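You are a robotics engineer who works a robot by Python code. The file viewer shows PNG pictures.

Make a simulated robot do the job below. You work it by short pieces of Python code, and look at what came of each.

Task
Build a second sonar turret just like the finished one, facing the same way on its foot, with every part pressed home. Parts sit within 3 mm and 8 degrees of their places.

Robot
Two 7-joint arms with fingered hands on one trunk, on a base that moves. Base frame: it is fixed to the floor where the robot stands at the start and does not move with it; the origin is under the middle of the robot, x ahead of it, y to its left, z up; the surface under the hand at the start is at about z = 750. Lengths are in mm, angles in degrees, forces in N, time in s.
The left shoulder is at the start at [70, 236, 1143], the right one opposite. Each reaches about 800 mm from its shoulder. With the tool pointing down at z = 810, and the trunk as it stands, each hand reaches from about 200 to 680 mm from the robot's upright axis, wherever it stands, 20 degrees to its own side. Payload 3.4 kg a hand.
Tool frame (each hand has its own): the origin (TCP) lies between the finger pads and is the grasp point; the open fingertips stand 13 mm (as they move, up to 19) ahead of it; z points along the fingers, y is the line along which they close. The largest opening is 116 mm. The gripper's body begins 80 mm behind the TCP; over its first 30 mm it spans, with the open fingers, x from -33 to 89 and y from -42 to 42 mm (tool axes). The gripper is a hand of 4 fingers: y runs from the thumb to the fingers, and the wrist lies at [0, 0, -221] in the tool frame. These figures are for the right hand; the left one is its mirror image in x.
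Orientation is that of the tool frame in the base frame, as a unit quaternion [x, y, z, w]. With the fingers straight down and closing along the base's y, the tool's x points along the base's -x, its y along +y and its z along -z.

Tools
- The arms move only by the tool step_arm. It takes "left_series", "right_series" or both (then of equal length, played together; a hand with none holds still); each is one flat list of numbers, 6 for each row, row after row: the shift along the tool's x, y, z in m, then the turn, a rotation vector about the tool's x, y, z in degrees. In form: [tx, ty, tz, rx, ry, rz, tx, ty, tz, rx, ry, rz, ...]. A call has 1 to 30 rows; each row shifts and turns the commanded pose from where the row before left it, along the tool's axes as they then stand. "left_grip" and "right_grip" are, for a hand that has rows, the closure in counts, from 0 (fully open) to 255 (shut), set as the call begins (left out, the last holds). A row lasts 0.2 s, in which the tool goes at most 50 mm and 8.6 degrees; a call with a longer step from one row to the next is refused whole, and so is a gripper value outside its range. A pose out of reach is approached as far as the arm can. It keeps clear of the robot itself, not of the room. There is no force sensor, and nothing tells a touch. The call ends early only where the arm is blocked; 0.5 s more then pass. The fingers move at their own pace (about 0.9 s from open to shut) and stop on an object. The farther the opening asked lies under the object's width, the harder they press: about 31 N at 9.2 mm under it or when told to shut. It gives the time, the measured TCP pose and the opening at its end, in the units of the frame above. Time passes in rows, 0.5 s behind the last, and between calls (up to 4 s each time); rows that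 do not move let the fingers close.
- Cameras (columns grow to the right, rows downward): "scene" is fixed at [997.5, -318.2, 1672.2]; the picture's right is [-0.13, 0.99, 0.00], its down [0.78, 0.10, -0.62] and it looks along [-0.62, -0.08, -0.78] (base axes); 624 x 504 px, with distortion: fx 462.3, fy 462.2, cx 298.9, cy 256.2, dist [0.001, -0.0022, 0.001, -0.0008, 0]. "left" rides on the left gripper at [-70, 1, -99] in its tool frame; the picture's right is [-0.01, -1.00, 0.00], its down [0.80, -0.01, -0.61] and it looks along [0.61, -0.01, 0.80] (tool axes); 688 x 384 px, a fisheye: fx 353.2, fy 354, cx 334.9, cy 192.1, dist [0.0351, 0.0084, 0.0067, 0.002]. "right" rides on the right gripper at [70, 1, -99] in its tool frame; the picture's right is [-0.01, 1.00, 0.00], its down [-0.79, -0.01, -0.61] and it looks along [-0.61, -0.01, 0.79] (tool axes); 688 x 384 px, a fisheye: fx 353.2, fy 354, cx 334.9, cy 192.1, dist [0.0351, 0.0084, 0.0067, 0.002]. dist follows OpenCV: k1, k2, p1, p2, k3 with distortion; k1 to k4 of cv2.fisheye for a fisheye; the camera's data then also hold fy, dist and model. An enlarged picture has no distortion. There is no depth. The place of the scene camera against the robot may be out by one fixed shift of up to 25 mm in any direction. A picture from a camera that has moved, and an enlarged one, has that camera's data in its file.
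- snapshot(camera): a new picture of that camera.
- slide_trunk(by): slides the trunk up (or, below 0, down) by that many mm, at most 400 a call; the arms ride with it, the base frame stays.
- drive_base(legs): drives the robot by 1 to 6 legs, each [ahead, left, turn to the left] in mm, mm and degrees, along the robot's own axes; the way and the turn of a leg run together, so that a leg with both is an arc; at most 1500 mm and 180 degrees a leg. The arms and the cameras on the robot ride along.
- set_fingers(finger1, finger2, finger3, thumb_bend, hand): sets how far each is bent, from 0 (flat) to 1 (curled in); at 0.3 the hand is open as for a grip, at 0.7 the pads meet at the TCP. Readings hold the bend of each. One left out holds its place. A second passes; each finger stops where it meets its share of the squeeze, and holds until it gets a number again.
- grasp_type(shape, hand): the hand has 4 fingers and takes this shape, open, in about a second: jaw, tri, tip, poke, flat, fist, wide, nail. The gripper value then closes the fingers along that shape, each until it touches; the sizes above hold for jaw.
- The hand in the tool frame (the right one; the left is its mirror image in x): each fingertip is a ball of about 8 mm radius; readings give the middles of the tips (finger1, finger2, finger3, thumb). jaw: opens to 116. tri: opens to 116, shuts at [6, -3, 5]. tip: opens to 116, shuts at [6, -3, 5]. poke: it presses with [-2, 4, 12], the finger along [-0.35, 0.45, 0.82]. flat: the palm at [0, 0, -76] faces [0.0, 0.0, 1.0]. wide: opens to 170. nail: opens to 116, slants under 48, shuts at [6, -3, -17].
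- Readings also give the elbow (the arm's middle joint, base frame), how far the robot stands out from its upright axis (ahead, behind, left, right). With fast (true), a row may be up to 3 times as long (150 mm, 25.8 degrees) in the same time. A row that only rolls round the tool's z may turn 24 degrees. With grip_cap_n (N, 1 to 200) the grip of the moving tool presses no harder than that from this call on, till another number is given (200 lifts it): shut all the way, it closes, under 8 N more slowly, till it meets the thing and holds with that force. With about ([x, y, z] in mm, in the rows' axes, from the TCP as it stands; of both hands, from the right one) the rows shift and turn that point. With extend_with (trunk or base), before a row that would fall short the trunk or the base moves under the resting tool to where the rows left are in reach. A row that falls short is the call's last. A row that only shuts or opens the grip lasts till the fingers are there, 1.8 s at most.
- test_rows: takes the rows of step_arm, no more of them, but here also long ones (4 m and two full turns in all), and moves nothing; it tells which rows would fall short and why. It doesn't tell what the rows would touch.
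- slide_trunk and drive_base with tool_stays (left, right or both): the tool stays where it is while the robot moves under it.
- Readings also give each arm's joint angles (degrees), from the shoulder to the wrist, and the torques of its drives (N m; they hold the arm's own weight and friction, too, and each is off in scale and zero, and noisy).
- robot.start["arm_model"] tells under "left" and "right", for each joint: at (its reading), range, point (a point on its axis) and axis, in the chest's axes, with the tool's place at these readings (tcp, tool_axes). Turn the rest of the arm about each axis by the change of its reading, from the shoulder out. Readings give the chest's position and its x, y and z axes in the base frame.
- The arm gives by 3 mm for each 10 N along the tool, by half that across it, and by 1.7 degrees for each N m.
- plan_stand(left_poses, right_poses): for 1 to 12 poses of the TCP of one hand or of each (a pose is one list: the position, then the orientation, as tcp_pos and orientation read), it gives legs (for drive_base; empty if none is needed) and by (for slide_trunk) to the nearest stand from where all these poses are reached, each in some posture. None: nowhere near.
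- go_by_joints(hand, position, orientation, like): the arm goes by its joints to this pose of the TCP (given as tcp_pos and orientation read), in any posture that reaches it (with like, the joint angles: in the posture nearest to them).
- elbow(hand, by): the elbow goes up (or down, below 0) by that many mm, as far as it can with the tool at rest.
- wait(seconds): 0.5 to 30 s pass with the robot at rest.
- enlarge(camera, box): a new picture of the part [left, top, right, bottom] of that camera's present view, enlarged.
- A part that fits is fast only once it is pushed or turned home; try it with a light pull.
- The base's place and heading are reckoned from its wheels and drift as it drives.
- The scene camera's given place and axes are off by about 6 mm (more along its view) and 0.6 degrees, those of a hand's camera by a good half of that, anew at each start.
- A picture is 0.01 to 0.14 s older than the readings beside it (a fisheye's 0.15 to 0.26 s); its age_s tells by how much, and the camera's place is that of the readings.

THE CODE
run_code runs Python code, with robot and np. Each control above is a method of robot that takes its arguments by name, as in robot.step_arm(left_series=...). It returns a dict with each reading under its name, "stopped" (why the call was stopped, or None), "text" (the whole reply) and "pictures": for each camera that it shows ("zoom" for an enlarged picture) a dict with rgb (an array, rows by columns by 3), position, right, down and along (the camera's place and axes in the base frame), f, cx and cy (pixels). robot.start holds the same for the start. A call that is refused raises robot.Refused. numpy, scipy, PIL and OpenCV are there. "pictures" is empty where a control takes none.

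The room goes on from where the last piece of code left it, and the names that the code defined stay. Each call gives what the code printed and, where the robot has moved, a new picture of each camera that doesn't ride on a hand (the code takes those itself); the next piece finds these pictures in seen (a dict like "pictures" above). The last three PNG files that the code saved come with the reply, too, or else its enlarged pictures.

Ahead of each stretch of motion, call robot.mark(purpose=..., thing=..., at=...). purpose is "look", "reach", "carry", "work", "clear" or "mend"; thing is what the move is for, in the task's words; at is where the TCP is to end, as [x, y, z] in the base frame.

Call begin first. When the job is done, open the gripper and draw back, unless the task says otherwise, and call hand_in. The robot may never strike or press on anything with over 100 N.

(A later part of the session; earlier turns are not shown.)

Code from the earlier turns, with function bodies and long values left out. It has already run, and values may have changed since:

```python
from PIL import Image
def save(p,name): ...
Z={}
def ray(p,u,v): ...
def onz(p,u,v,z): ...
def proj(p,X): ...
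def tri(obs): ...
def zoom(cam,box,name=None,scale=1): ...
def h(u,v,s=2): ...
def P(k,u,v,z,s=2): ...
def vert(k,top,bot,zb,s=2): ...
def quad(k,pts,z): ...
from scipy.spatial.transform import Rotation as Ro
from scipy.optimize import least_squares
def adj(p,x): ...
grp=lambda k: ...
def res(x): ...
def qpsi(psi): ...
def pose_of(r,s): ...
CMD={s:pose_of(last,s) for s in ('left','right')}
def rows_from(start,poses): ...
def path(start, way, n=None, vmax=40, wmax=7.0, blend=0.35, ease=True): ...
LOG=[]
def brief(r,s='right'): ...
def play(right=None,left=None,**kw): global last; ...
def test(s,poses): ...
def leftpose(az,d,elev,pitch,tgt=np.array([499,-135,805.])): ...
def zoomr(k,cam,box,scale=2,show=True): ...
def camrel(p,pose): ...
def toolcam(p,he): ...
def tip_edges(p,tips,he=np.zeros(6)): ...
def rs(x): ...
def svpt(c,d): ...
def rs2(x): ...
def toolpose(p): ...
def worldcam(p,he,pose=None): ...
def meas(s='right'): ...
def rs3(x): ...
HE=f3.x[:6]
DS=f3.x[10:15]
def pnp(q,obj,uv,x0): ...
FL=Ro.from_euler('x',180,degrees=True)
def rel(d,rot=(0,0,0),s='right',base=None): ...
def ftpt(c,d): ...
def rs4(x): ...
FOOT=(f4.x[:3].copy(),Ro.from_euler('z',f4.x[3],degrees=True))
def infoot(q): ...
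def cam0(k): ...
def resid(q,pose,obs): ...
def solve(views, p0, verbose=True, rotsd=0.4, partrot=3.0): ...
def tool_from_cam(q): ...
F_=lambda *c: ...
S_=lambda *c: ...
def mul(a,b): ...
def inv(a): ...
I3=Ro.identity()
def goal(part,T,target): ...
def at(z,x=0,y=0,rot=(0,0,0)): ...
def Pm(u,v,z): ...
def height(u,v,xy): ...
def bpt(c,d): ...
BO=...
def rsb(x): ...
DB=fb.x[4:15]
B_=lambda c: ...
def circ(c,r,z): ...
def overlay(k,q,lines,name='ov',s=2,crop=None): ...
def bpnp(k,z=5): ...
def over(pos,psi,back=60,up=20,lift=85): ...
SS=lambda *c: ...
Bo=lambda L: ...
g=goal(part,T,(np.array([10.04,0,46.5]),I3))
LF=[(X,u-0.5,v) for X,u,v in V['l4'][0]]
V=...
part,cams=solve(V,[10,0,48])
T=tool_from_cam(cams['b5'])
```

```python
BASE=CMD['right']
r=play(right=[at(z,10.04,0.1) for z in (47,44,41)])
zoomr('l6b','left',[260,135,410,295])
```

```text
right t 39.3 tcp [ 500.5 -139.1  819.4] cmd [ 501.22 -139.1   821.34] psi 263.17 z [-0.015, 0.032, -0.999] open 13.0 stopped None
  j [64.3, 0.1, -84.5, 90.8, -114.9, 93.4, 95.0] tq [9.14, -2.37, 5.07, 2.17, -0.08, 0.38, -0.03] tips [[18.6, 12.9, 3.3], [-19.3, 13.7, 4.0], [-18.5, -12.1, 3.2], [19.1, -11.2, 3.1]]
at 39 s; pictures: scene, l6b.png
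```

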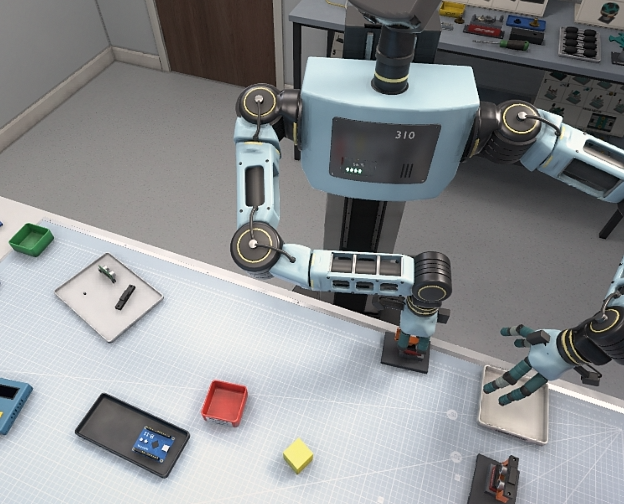

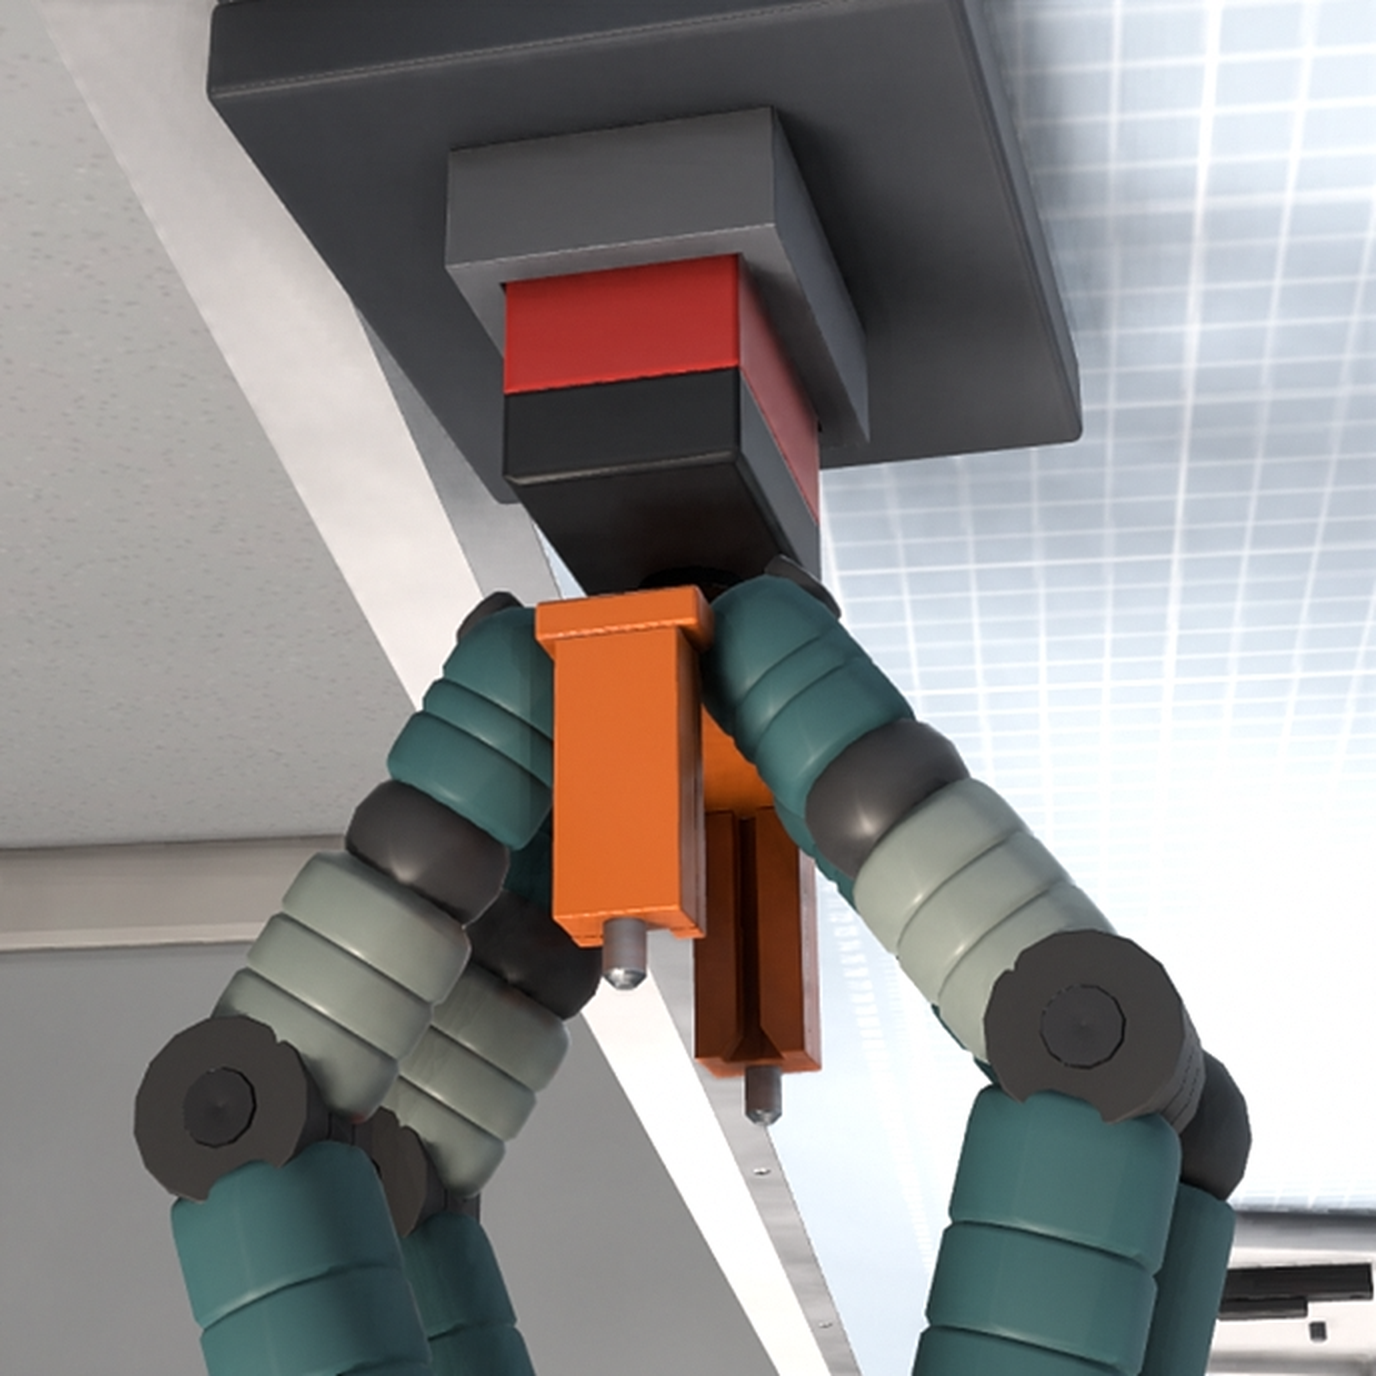

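```python
robot.mark(purpose='work',thing='bracket',at=[501,-139,818])
r=play(right=[at(z,10.04,0.1) for z in (38.5,36,34,32.5)])
zoomr('b7','right',[215,45,455,325]); zoomr('l7b','left',[260,135,410,295])
```

```text
right t 40.7 tcp [ 500.4 -138.   817.6] cmd [ 501.22 -139.04  812.84] psi 263.34 z [-0.008, 0.03, -1.0] open 13.4 stopped None
  j [64.2, -0.3, -84.9, 90.4, -115.4, 93.1, 94.9] tq [5.18, -2.33, 1.03, 1.49, 0.46, -0.33, -0.07] tips [[18.6, 12.9, 3.3], [-19.3, 13.7, 4.0], [-18.5, -12.1, 3.2], [19.1, -11.2, 3.1]]
at 41 s; pictures: scene, b7.png, l7b.png
```

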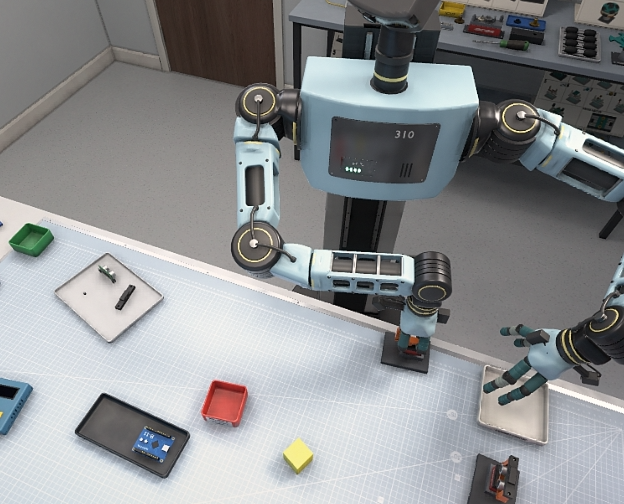

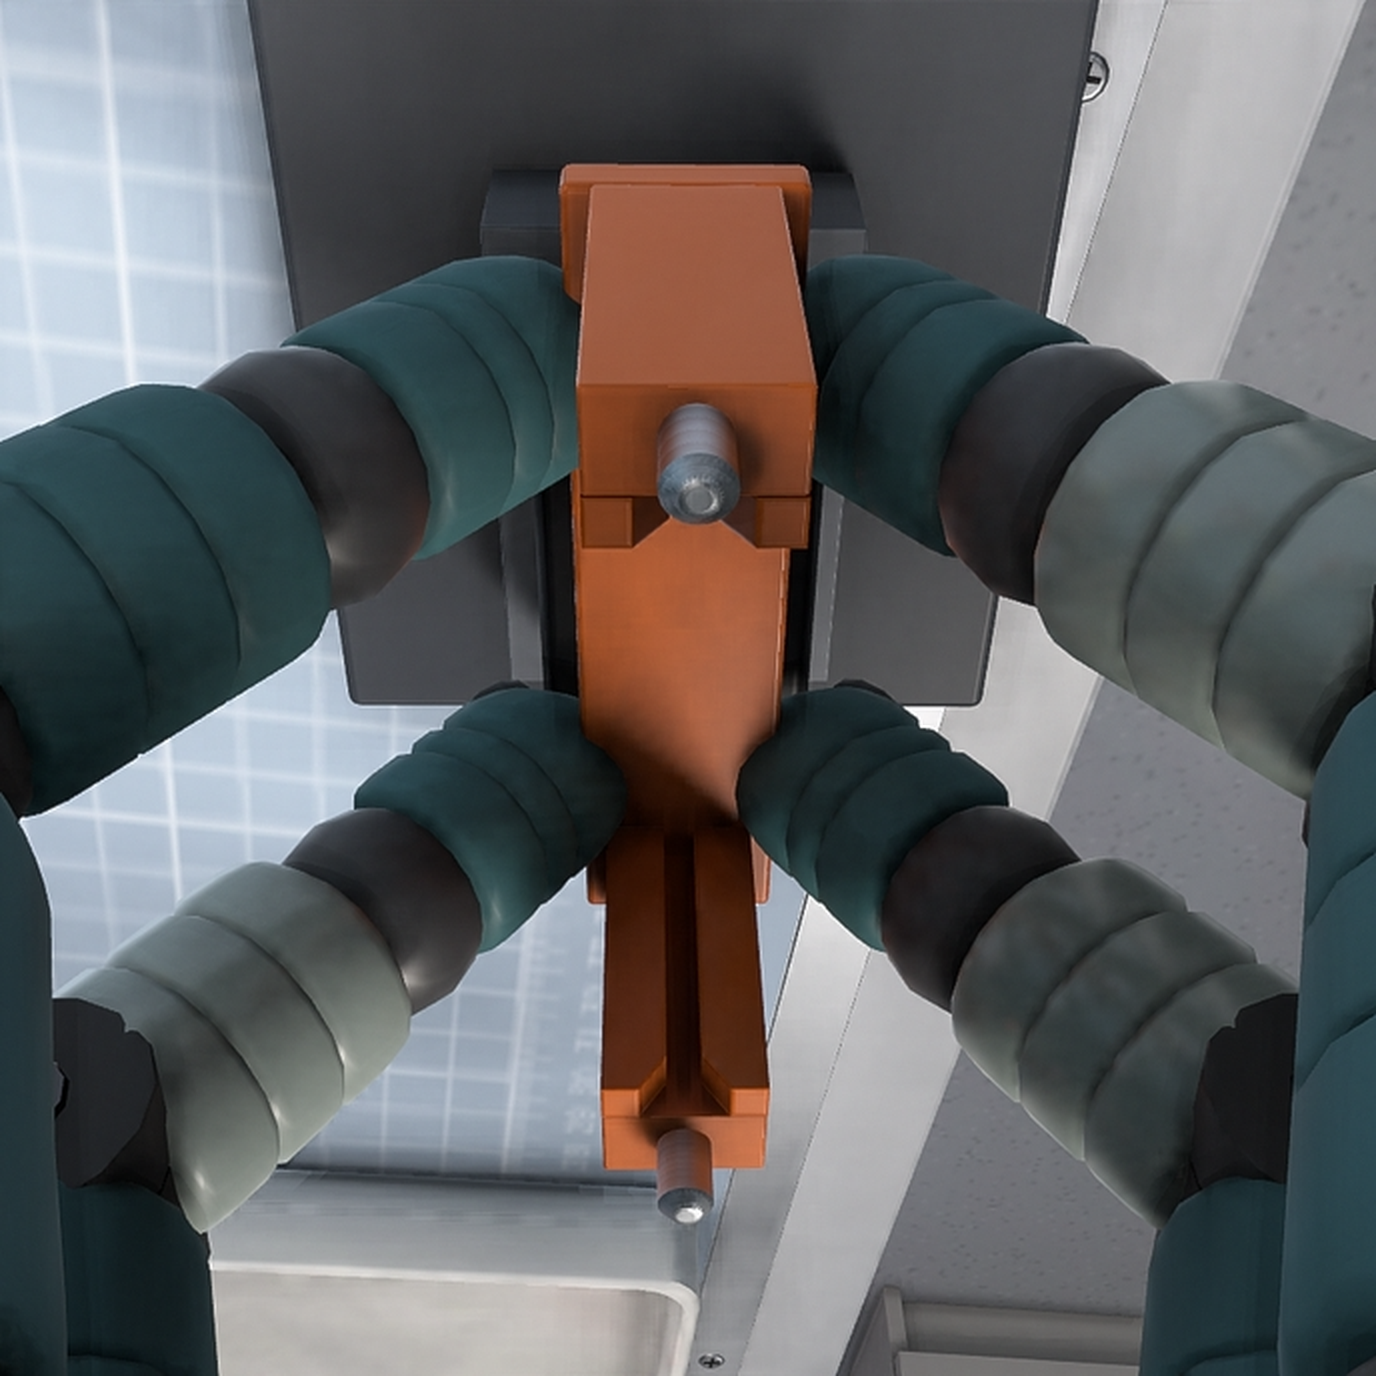

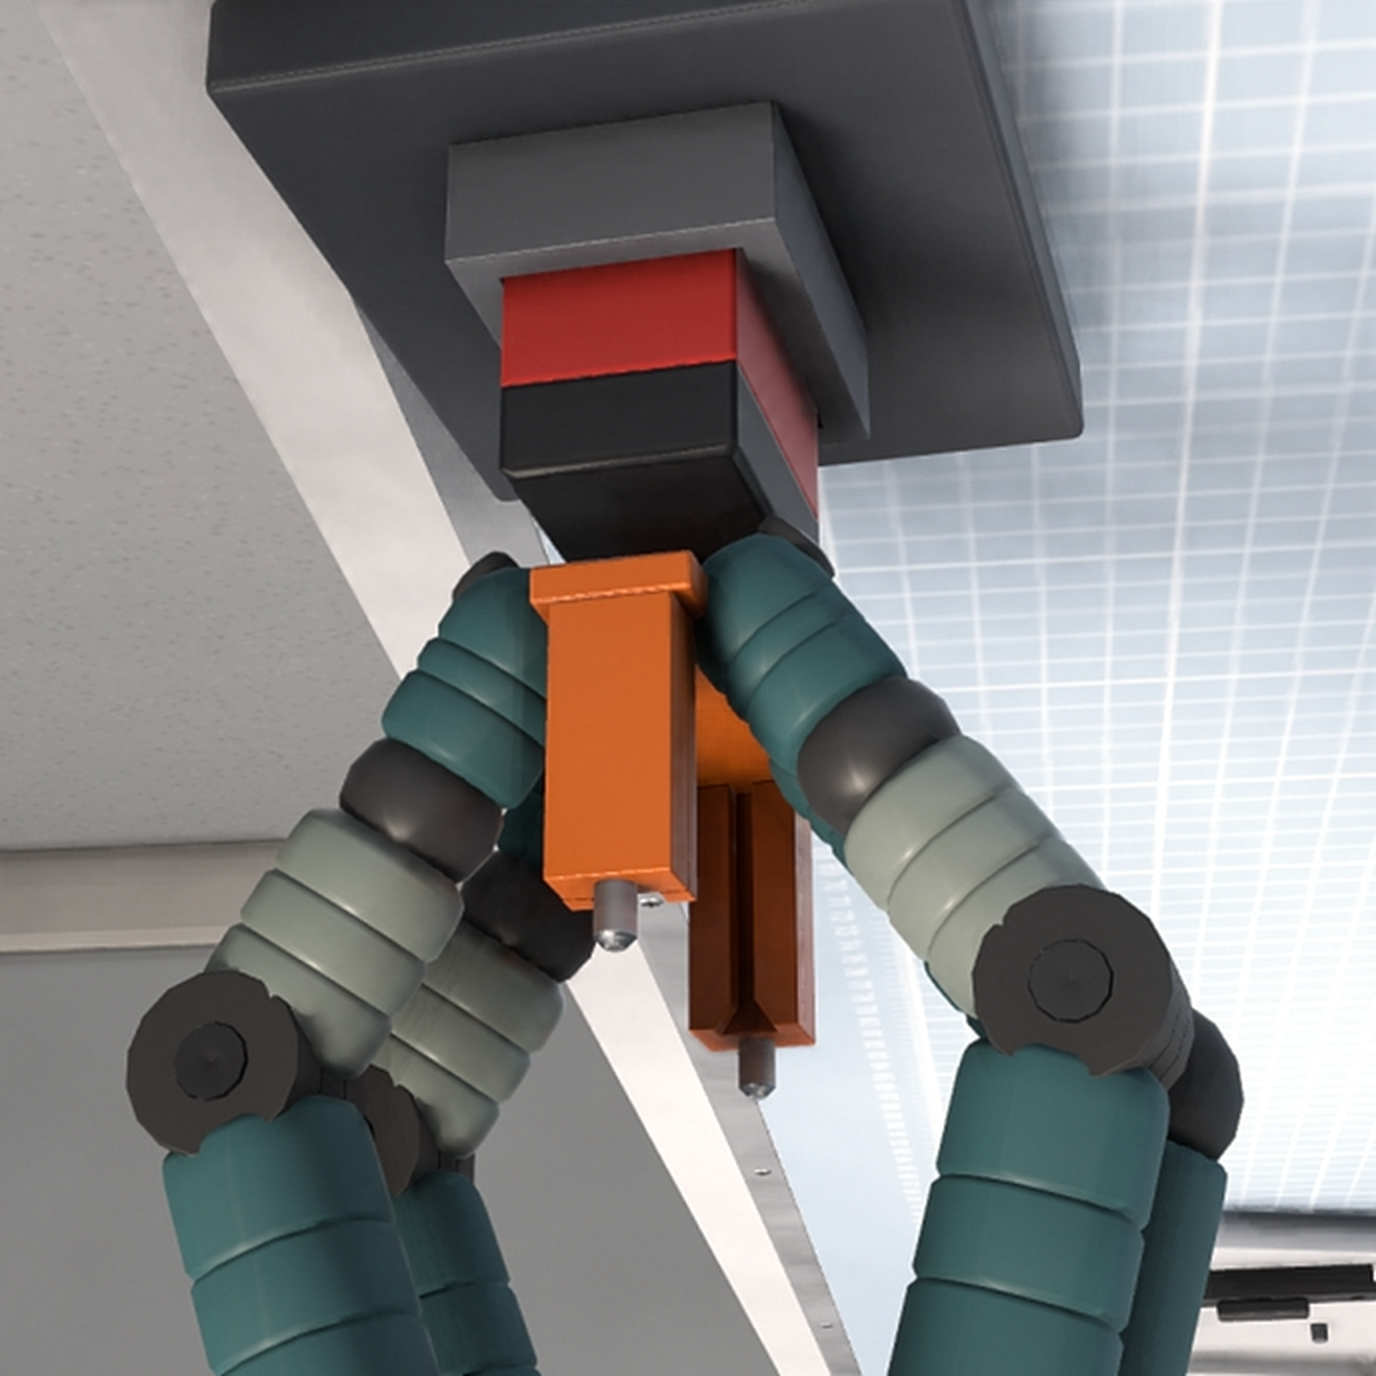

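```python
BO['b7']=[('xo w H',577,386),('xo -w H',817,386),('xm w H',580,496),('xm -w H',811,496),('xi w H',582,548),('xi -w H',809,548),('xi wc H',633,548),('xi -wc H',756,548),('xo w 0',591,185),('xo -w 0',780,185),('xp 0 Hp',698,498),
 ('-xi w H',601,1089),('-xi -w H',769,1089),('-xo w H',605,1169),('-xo -w H',765,1168),('-xp 0 Hp',686,1214),('-Lp Wp 0',587,904),('-Lp -Wp 0',769,904)]
V7={'b7':([(F_('o',1,1),481,228),(F_('o',1,-1),866,229),(F_('ob',1,1),494,171),(F_('ob',1,-1),853,173),([F_('o',1,1),F_('o',-1,1)],511,675),([F_('o',1,-1),F_('o',-1,-1)],828,675)],Bo(BO['b7'])),
   'l7b':([(F_('o',-1,-1),445,260),(F_('o',-1,1),775,217),(F_('o',1,1),870,439),(F_('i',-1,-1),498,277),(F_('i',-1,1),742,248),(F_('ob',-1,-1),449,145),(F_('ob',-1,1),772,101)],Bo([('-xo -w H',543,879),('-xo w H',676,866),('-xi w H',697,900),('-xo -w 0',549,603),('-xo w 0',672,592),('-xp 0 Hp',616,945),('xp 0 Hp',757,1095),('xi -w H',689,1030),('xi ws 0',752,783),('xi -ws 0',729,784),('xo w H',816,1044)]))}
p7,c7=solve(V7,[10,0,38])
# finished turret: joint fit of frame + heights
def rsm(x):
    fr=(x[:3],Ro.from_euler('z',x[3],degrees=True)); q=adj(Z['m'],np.r_[0,0,0,x[7:10]]); zb,zs=x[4],x[5]
    O=[(F_('o',-1,-1),524,327),(F_('o',1,-1),436,780),(F_('ob',1,-1),400,808),(F_('ob',-1,-1),484,363),(F_('i',-1,-1),556,382),(F_('i',1,-1),488,760),
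       ([DS[0]/2,-DS[1]/2,zs+24.9],534,726),([-DS[0]/2,-DS[1]/2,zs+24.9],599,360),
       (B_('xo -w 0')+[10.04,0,zb],641,905),(B_('xo w 0')+[10.04,0,zb],758,965),(B_('xp 0 Hp')+[10.04,0,zb],817,835),(B_('-xp 0 Hp')+[10.04,0,zb],909,263),
       ([10.04+DB[5],0,x[6]],828,830),([10.04-DB[5],0,x[6]],919,256)]
    return np.r_[np.array(resid(q,fr,O))/0.7,x[7:10]/0.3,(x[2]-776)/2]
fm=least_squares(rsm,np.r_[747,16,776,-18,39,-12,75,0,0,0]); print(fm.x,np.round(fm.fun,1),np.sqrt(np.diag(np.linalg.inv(fm.jac.T@fm.jac))))
```

```text
part pos [10.45 -0.3  36.54] rot [0.17 0.   0.14] sd [0.14 0.13 0.14 0.19 0.18 0.1 ]
 cam adj [[ 2.81  0.77 -0.23 -0.08  0.45  0.36]
 [ 1.45  0.14 -0.98  0.09 -0.16  0.11]]
 res px [-0.4 -0.4  0.7  0.4 -0.8 -0.2 -0.4  0.1  0.3  0.4 -0.3  0.4  0.2  0.5  0.2  0.2 -0.6  0.2  0.1 -0.5 -1.3 -0.7 -0.3 -0.6  0.2 -0.7  0.1 -0.3  0.6
  0.   0.6  0.8  0.3  0.2  0.2 -0.5 -0.3 -0.2 -0.5 -0.5  0.1  0.3  0.7  1.3 -0.2  0.7 -0.2  0.8 -0.1  1.1 -0.4 -0.1  0.3  0.1 -0.1 -0.8 -0.1 -0.4
  0.2 -0.6  1.1 -0.3 -2.1  1.2 -0.3 -0.8  0.8 -0.  -0.  -0.6 -0.1  0.3  0.1 -0.   0.1 -0.3  0.2  0.3  0.1  0.8 -0.3 -0. ]
[747.65  17.66 774.19 -17.95  39.4  -11.99  74.91   0.09  -0.03  -0.  ] [-0.3  0.5  1.7  0.2 -0.9  0.9  0.2 -1.2  0.2  0.9 -0.8 -1.5 -0.5 -0.2  0.6  0.2 -1.7  2.8  1.  -1.2  0.8 -0.2  0.5 -0.2 -0.5 -0.8 -0.2 -0.2  0.3
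 -0.1 -0.  -0.9] [2.25 2.42 1.55 0.31 0.43 0.31 0.5  0.13 0.09 0.3 ]
at 41 s; pictures: none, as the robot has not moved
```

```python
q=cams['l5b']
overlay('l5b',q,[(circ((10.04,0),5.8,24.3),(0,255,0)),(circ((10.04,0),5.8,22.5),(255,0,0)),(circ((10.04,0),3,30),(0,0,255))],s=4,crop=(1100,950,1750,1450),name='ov1')
fr=(fm.x[:3],Ro.from_euler('z',fm.x[3],degrees=True)); qm=adj(Z['m'],np.r_[0,0,0,fm.x[7:10]])
W=lambda X:fr[0]+fr[1].apply(X)
def rect(x0,x1,y,z): return np.array([[x0,-y,z],[x1,-y,z],[x1,y,z],[x0,y,z],[x0,-y,z]],float)
overlay('m',qm,[(W(circ((10.04,0),8.1,26)),(0,255,0)),(W(circ((10.04,0),8.1,23.1)),(0,0,255)),(W(rect(10.04-31.8,10.04+31.8,7.86,39.4)),(0,255,0)),(W(rect(10.04-31.8,10.04+31.8,7.86,36.5)),(0,0,255)),(W(rect(-19.8,19.8,11.9,21.6)),(255,255,0)),(W(rect(-24.86,24.86,16.8,0)),(255,255,0))],s=3,crop=(550,400,1400,1509),name='ov2')
S3=robot.snapshot(camera='right')['pictures']['right']; Image.fromarray(S3['rgb']).resize((1376,768),Image.LANCZOS).save('r.png')
```

```text
at 41 s; pictures: ov1.png, ov2.png, r.png
```

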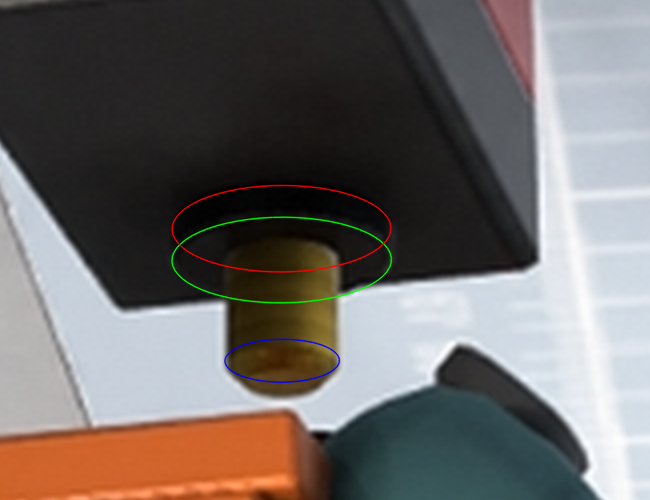

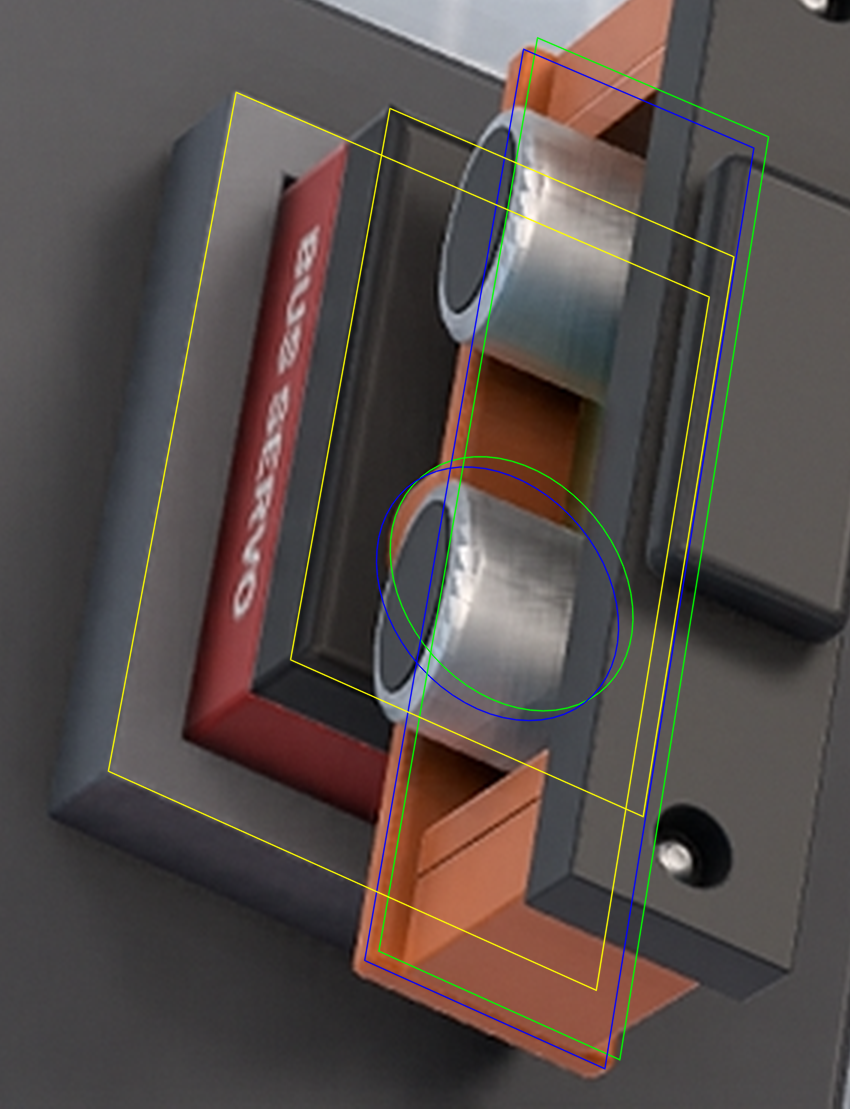

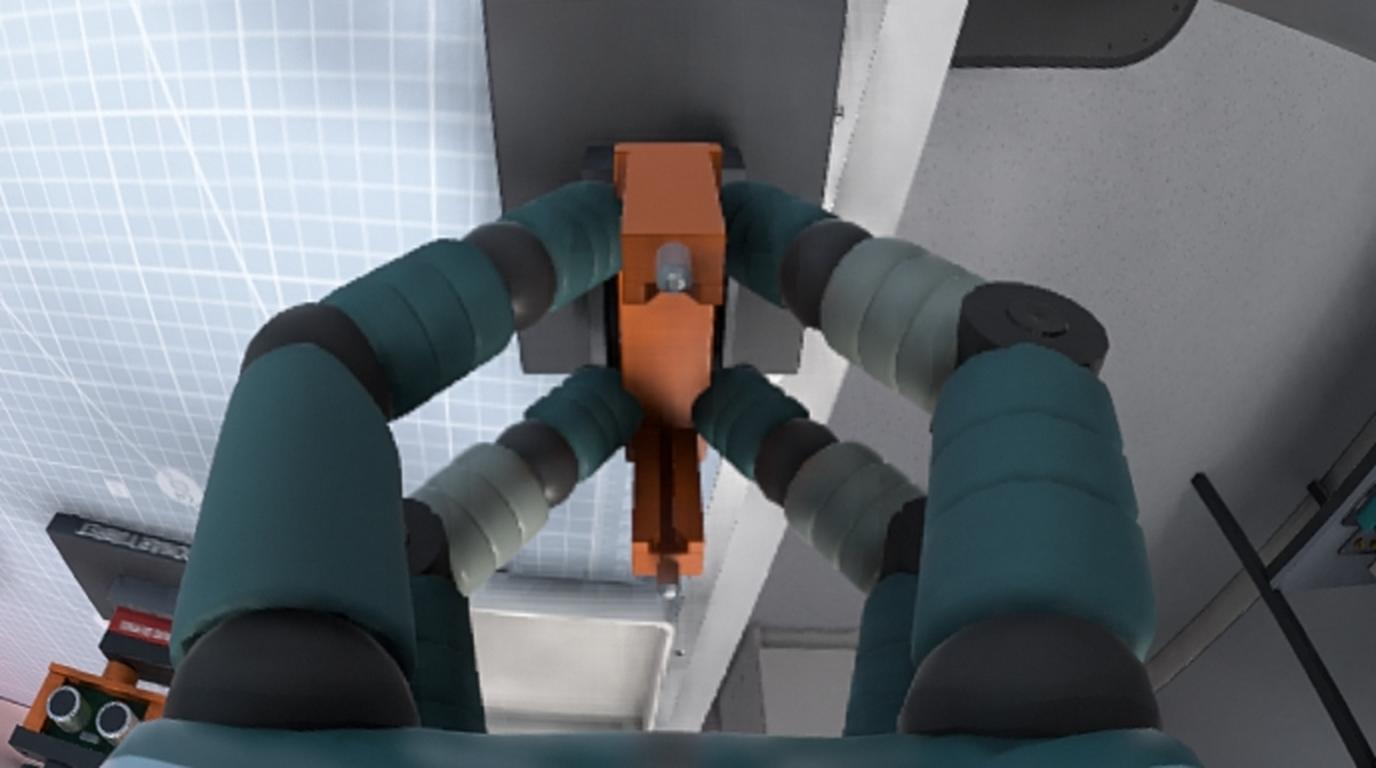

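```python
zoomr('mr','right',[5,295,95,384]); zoomr('mr2','right',[30,305,90,365])
print({k:v for k,v in Z['mr'].items() if k!='rgb'})
```

```text
{'position': array([ 492.5, -210.3,  913.3]), 'right': array([-0.99,  0.13,  0.01]), 'down': array([0.11, 0.77, 0.63]), 'along': array([ 0.07,  0.62, -0.78]), 'f': 1136.5, 'cx': 1609.9, 'cy': -320.6, 'age_s': 0.239}
at 41 s; pictures: mr.png, mr2.png
```

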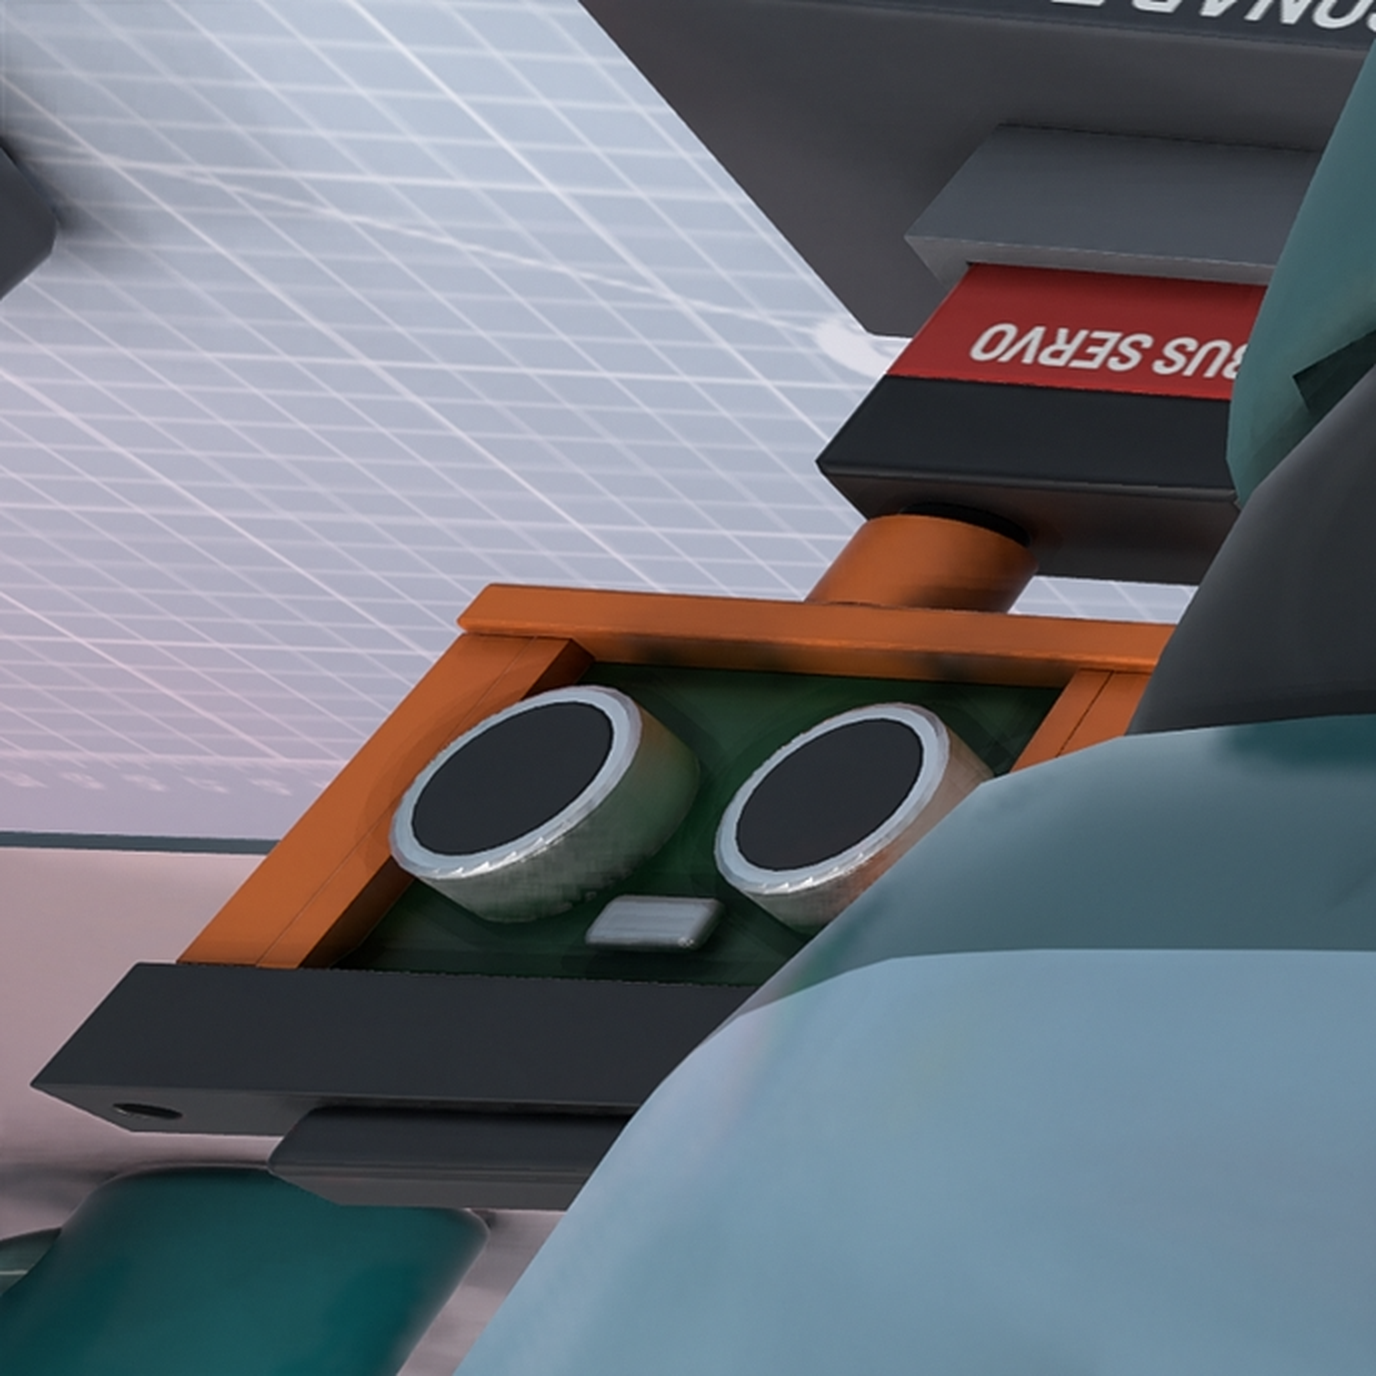

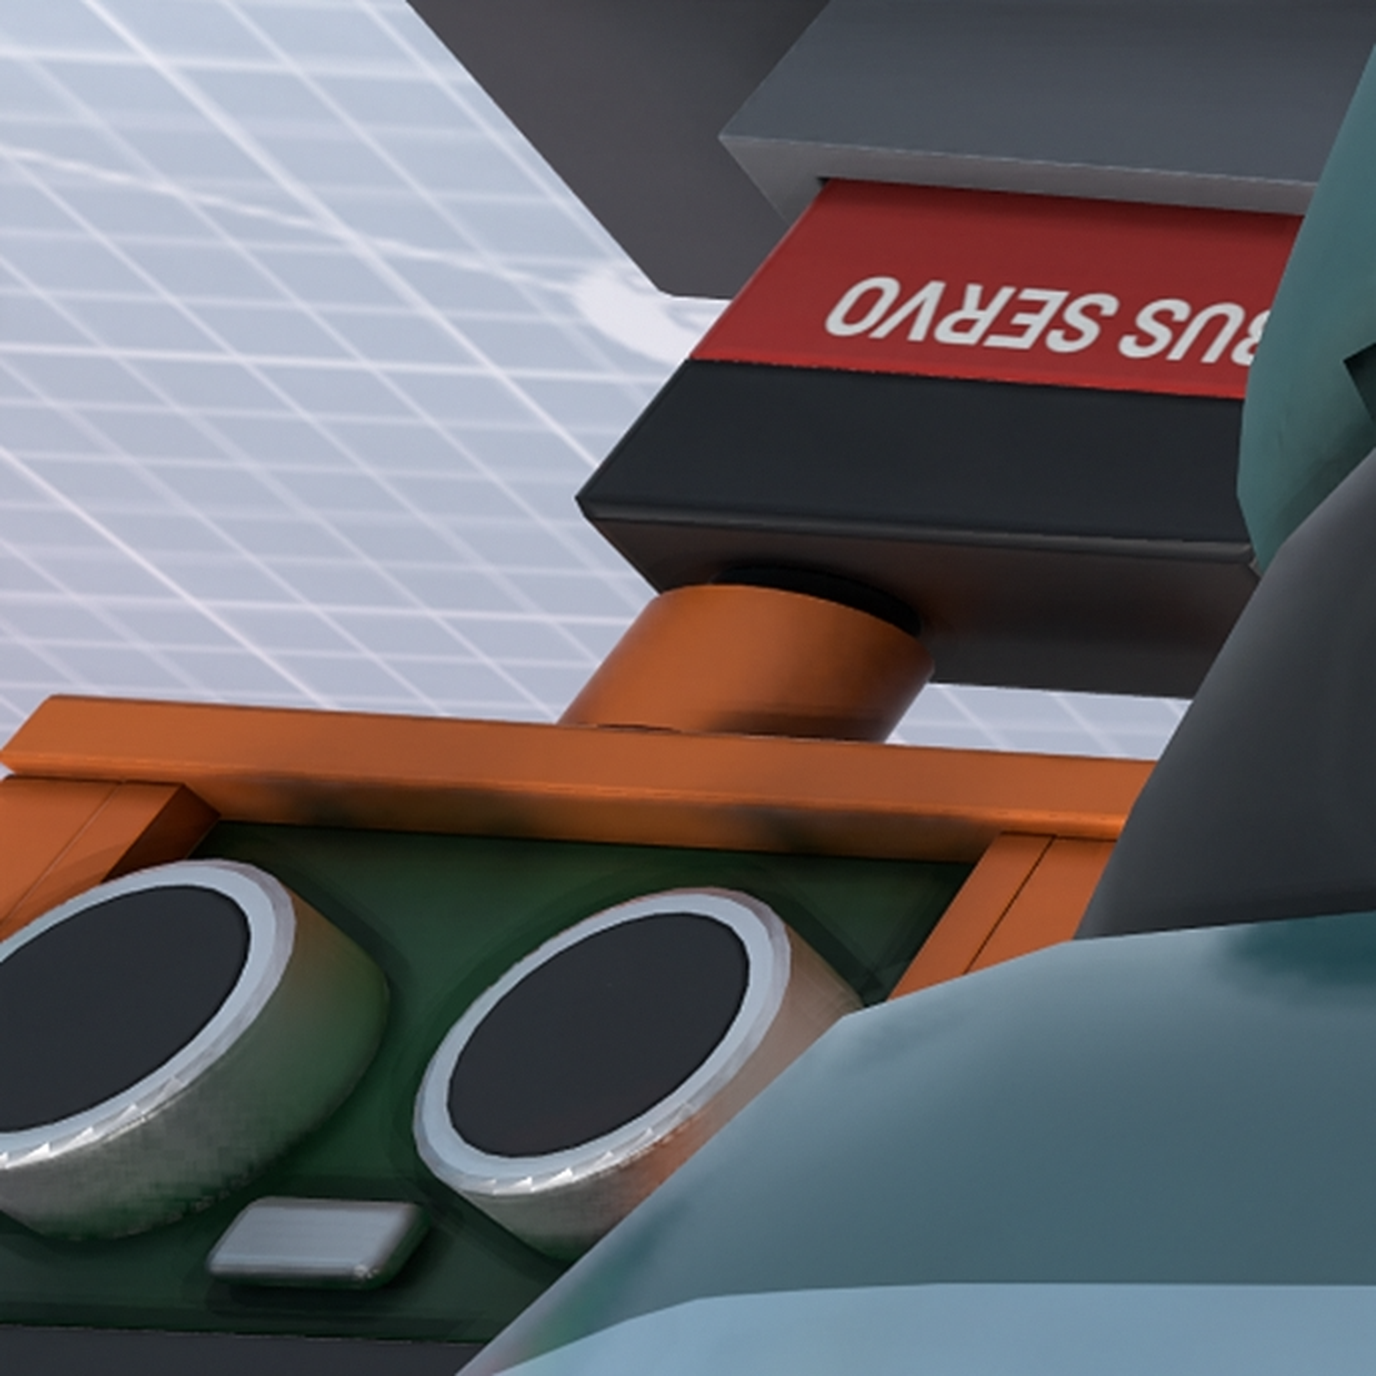

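```python
def rsm2(x):
    fr=(x[:3],Ro.from_euler('z',x[3],degrees=True)); zb,zs,zt,zu,xb,wb=x[4:10]
    q=adj(Z['m'],x[10:16]); q2=adj(worldcam(Z['mr'],HE),x[16:22]); Bq=lambda c:B_(c)+[10.04,0,zb]
    O=[(F_('o',-1,-1),524,327),(F_('o',1,-1),436,780),(F_('ob',1,-1),400,808),(F_('ob',-1,-1),484,363),(F_('i',-1,-1),556,382),(F_('i',1,-1),488,760),
       ([DS[0]/2,-DS[1]/2,zs+24.9],534,726),([-DS[0]/2,-DS[1]/2,zs+24.9],599,360),
       (Bq('xo -w 0'),641,905),(Bq('xo w 0'),758,965),(Bq('xp 0 Hp'),817,835),(Bq('-xp 0 Hp'),909,263),
       ([10.04+DB[5],0,zt],828,830),([10.04-DB[5],0,zt],919,256),([10.04-xb,-wb,zt],857,181),([10.04-xb,wb,zt],997,242),([10.04+xb,wb,zt],892,913),([10.04+xb,-wb,zt],750,850),([10.04+xb,-wb,zu],719,868),([10.04+xb,wb,zu],862,932)]
    O2=[(F_('o',1,-1),905,239),(F_('ob',1,-1),1001,125),(F_('i',1,-1),964,263),([DS[0]/2,-DS[1]/2,zs+24.9],887,375),([DS[0]/2,-DS[1]/2,zs+DS[2]],816,461),
        (Bq('xi -w 0'),571,638),(Bq('xm -w 0'),533,636),(Bq('-xi -w 0'),1077,671),(Bq('-xm -w 0'),1112,673),(Bq('xi -ws 0'),596,661),([10.04+xb,-wb,zt],30,1085),([10.04+xb,wb,zt],133,1132),([10.04+xb,-wb,zu],136,963),([10.04+DB[5],0,zt],147,1111)]
    return np.r_[np.array(resid(q,fr,O))/0.7,np.array(resid(q2,fr,O2))/1.0,x[10:13]/5,x[13:16]/0.3,x[16:19]/1.5,x[19:22]/0.3]
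fm2=least_squares(rsm2,np.r_[747,16,776,-18,39,-12,75,67,34,7,np.zeros(12)],loss='soft_l1'); print(fm2.x,np.round(fm2.fun,1),np.sqrt(np.diag(np.linalg.inv(fm2.jac.T@fm2.jac)))[:10])
```

```text
[748.21  13.07 777.55 -17.9   37.12 -12.48  73.31  64.65  33.83   6.78   3.71 -10.36  -1.88   0.49   0.2   -0.01  -0.27   0.42   0.16   0.06  -0.1
   0.14] [ 0.  -0.2  2.8 -0.2 -0.4  0.9 -0.1 -1.6  0.6  0.2  0.3 -1.8  0.2 -0.2  0.6  0.1 -3.5  5.1 -0.9  1.1  0.4  1.3 -1.2  1.8  1.  -0.4  0.   0.3  0.3
 -0.  -1.2 -1.8  1.4 -0.2 -0.4 -1.4 -0.4 -0.1 -0.3  0.   0.1 -0.7 -0.6  0.1  1.1 -0.6 -0.2  0.4  1.  -0.2 -0.6  1.7  0.7  1.7  0.2 -0.2 -0.5 -0.2
 -0.8  0.  -0.4 -0.3 -0.2 -0.4  0.2  0.4  0.3 -0.3  0.7 -2.1 -0.4  1.6  0.7 -0.  -0.2  0.3  0.1  0.2 -0.3  0.5] [1.92 2.53 2.12 0.27 0.23 0.18 0.34 0.33 0.09 0.06]
at 41 s; pictures: none, as the robot has not moved
```

```python
r=play(right=[at(z,10.04,0.1) for z in (36.5,39.5)])
zoomr('l8b','left',[260,135,410,295])
```

```text
right t 41.4 tcp [ 499.6 -138.6  818. ] cmd [ 501.22 -139.09  819.84] psi 263.34 z [-0.011, 0.028, -1.0] open 13.5 stopped None
  j [64.3, -0.3, -84.8, 90.7, -115.2, 93.4, 95.2] tq [9.1, -3.56, 5.08, 3.27, 0.48, -0.16, -0.07] tips [[18.6, 12.9, 3.3], [-19.3, 13.7, 4.0], [-18.5, -12.1, 3.2], [19.0, -12.2, 3.2]]
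at 41 s; pictures: scene, l8b.png
```

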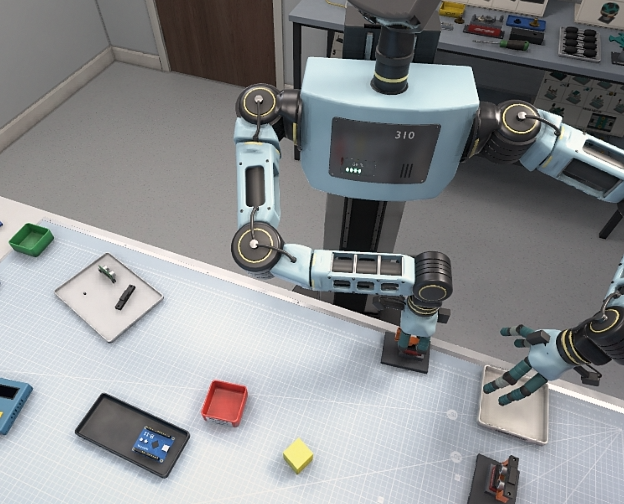

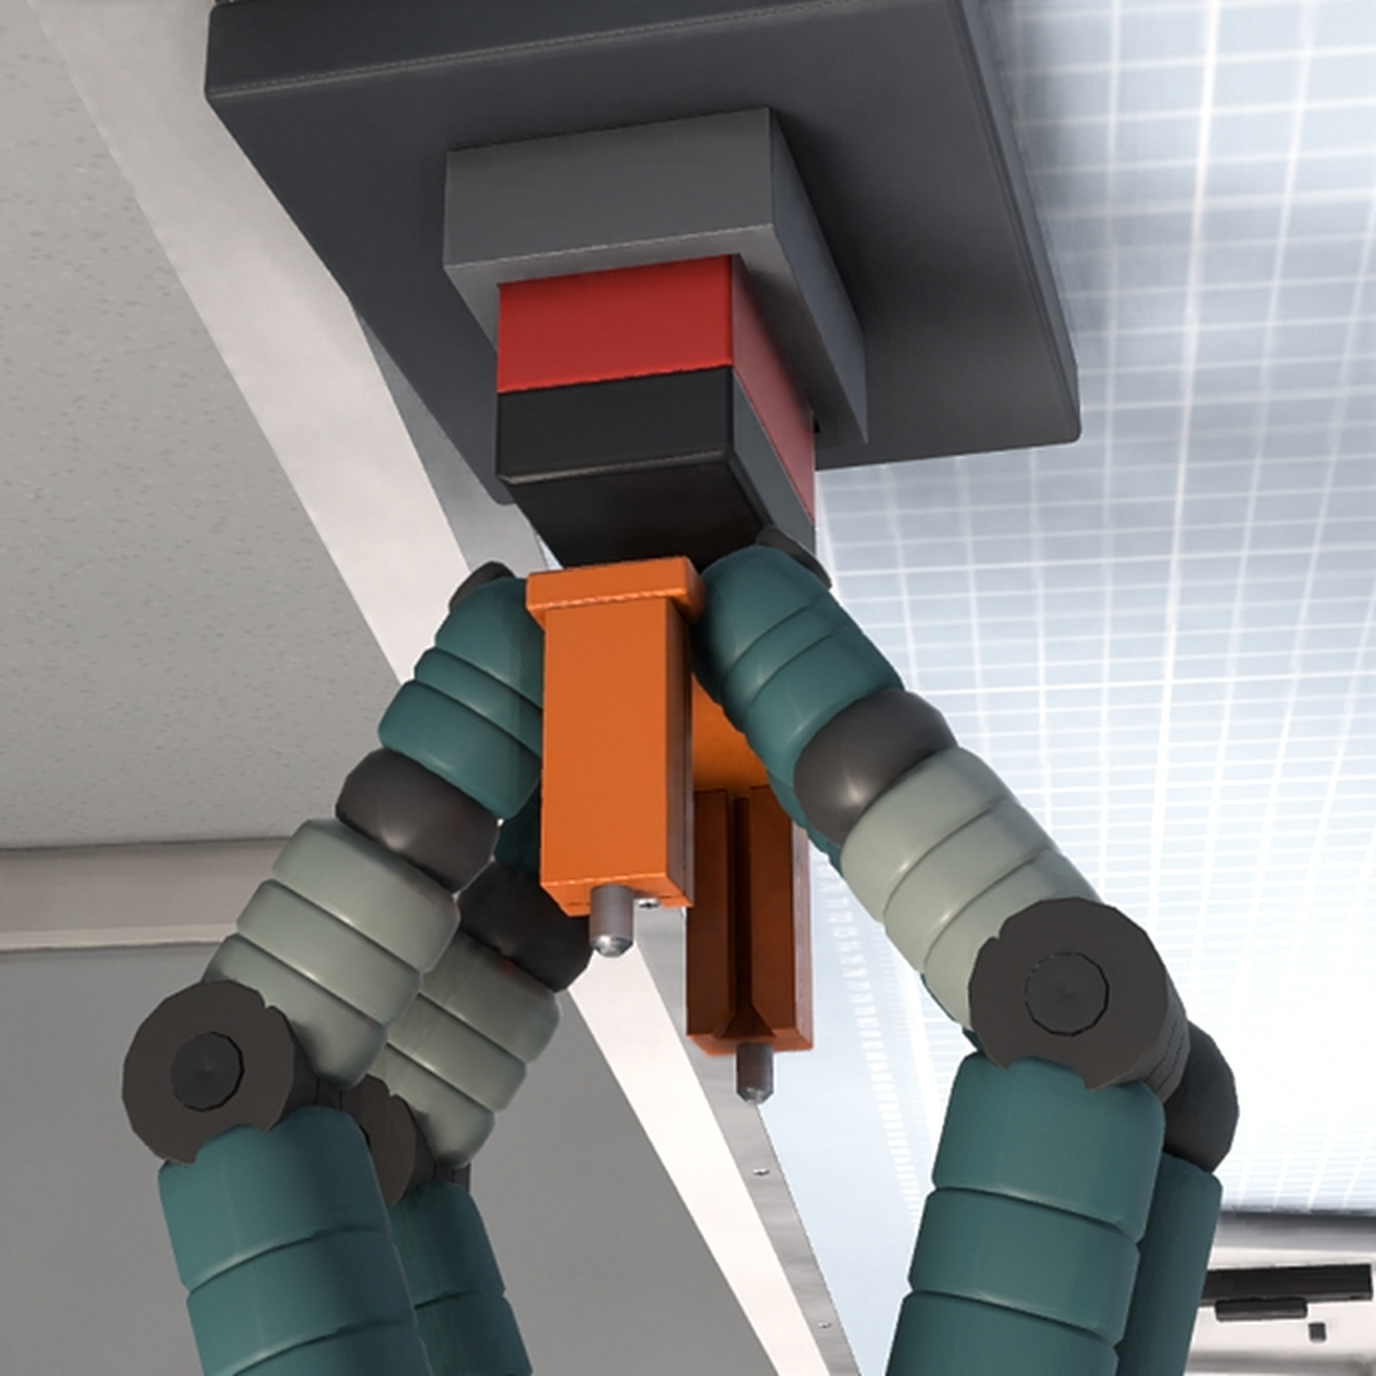

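```python
AM=robot.start['arm_model']['right']
def jac(r):
    q=np.array(r['right_joint angles']); pts=[np.array(p,float) for p in AM['point']]; ax=[np.array(a,float) for a in AM['axis']]; tcp=np.array(AM['tcp'],float)
    for i in range(7):
        R=Ro.from_rotvec(ax[i]/np.linalg.norm(ax[i])*np.radians(q[i]-AM['at'][i]))
        for j in range(i+1,7): pts[j]=pts[i]+R.apply(pts[j]-pts[i]); ax[j]=R.apply(ax[j])
        tcp=pts[i]+R.apply(tcp-pts[i])
    return np.array([np.cross(ax[i],(tcp-pts[i])/1000) for i in range(7)])
def force(r,ref):
    dt=np.array(r['right_joint torques'])-np.array(ref['right_joint torques']); J=jac(r); w=np.array([1,1,1,1.5,3,3,1])
    F=np.linalg.lstsq(J*w[:,None],dt*w,rcond=None)[0]; return FOOT[1].inv().apply(F)
for i,r in enumerate(LOG): 
    if r['right_tcp_pos'][1]>-200: print(i,r['time'],r['right_tcp_pos'],force(r,LOG[5]))
```

```text
4 16.2 [499.3, -130.3, 837.5] [0.31 0.04 0.04]
5 17.3 [502.3, -128.5, 811.6] [0. 0. 0.]
6 18.4 [500.4, -129.6, 802.1] [-0.1  -0.55 -0.36]
7 19.9 [500.8, -126.5, 793.2] [ -0.36  -0.57 -18.44]
8 20.6 [501.0, -126.5, 792.9] [ -2.66   0.68 -26.25]
9 21.5 [501.0, -126.6, 793.7] [1.27 0.83 3.09]
10 22.2 [501.1, -127.0, 793.6] [-0.08  0.02 -0.88]
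15 37.3 [500.0, -138.9, 840.1] [0.51 0.02 0.23]
16 38.3 [500.8, -140.2, 829.0] [ 0.07  0.36 -0.64]
17 39.3 [500.5, -139.1, 819.4] [ 1.26  0.44 -0.92]
18 40.7 [500.4, -138.0, 817.6] [ -1.82  -2.25 -13.8 ]
19 41.4 [499.6, -138.6, 818.0] [-0.49 -2.01  0.08]
at 41 s; pictures: none, as the robot has not moved
```

```python
r=play(right=[at(41.5,10.1,0.5)]); print(force(r,LOG[5]))
zoomr('l9b','left',[260,135,410,295])
```

```text
right t 42.2 tcp [ 500.8 -138.4  819.8] cmd [ 501.6  -139.22  821.84] psi 263.34 z [-0.011, 0.028, -1.0] open 13.4 stopped None
  j [64.4, -0.3, -84.7, 90.8, -115.1, 93.5, 95.2] tq [10.02, -2.85, 6.14, 3.42, 0.32, -0.11, -0.14] tips [[18.6, 12.9, 3.3], [-19.3, 13.7, 4.0], [-18.5, -12.1, 3.2], [19.0, -12.2, 3.2]]
[ 0.02 -0.98  2.69]
at 42 s; pictures: scene, l9b.png
```

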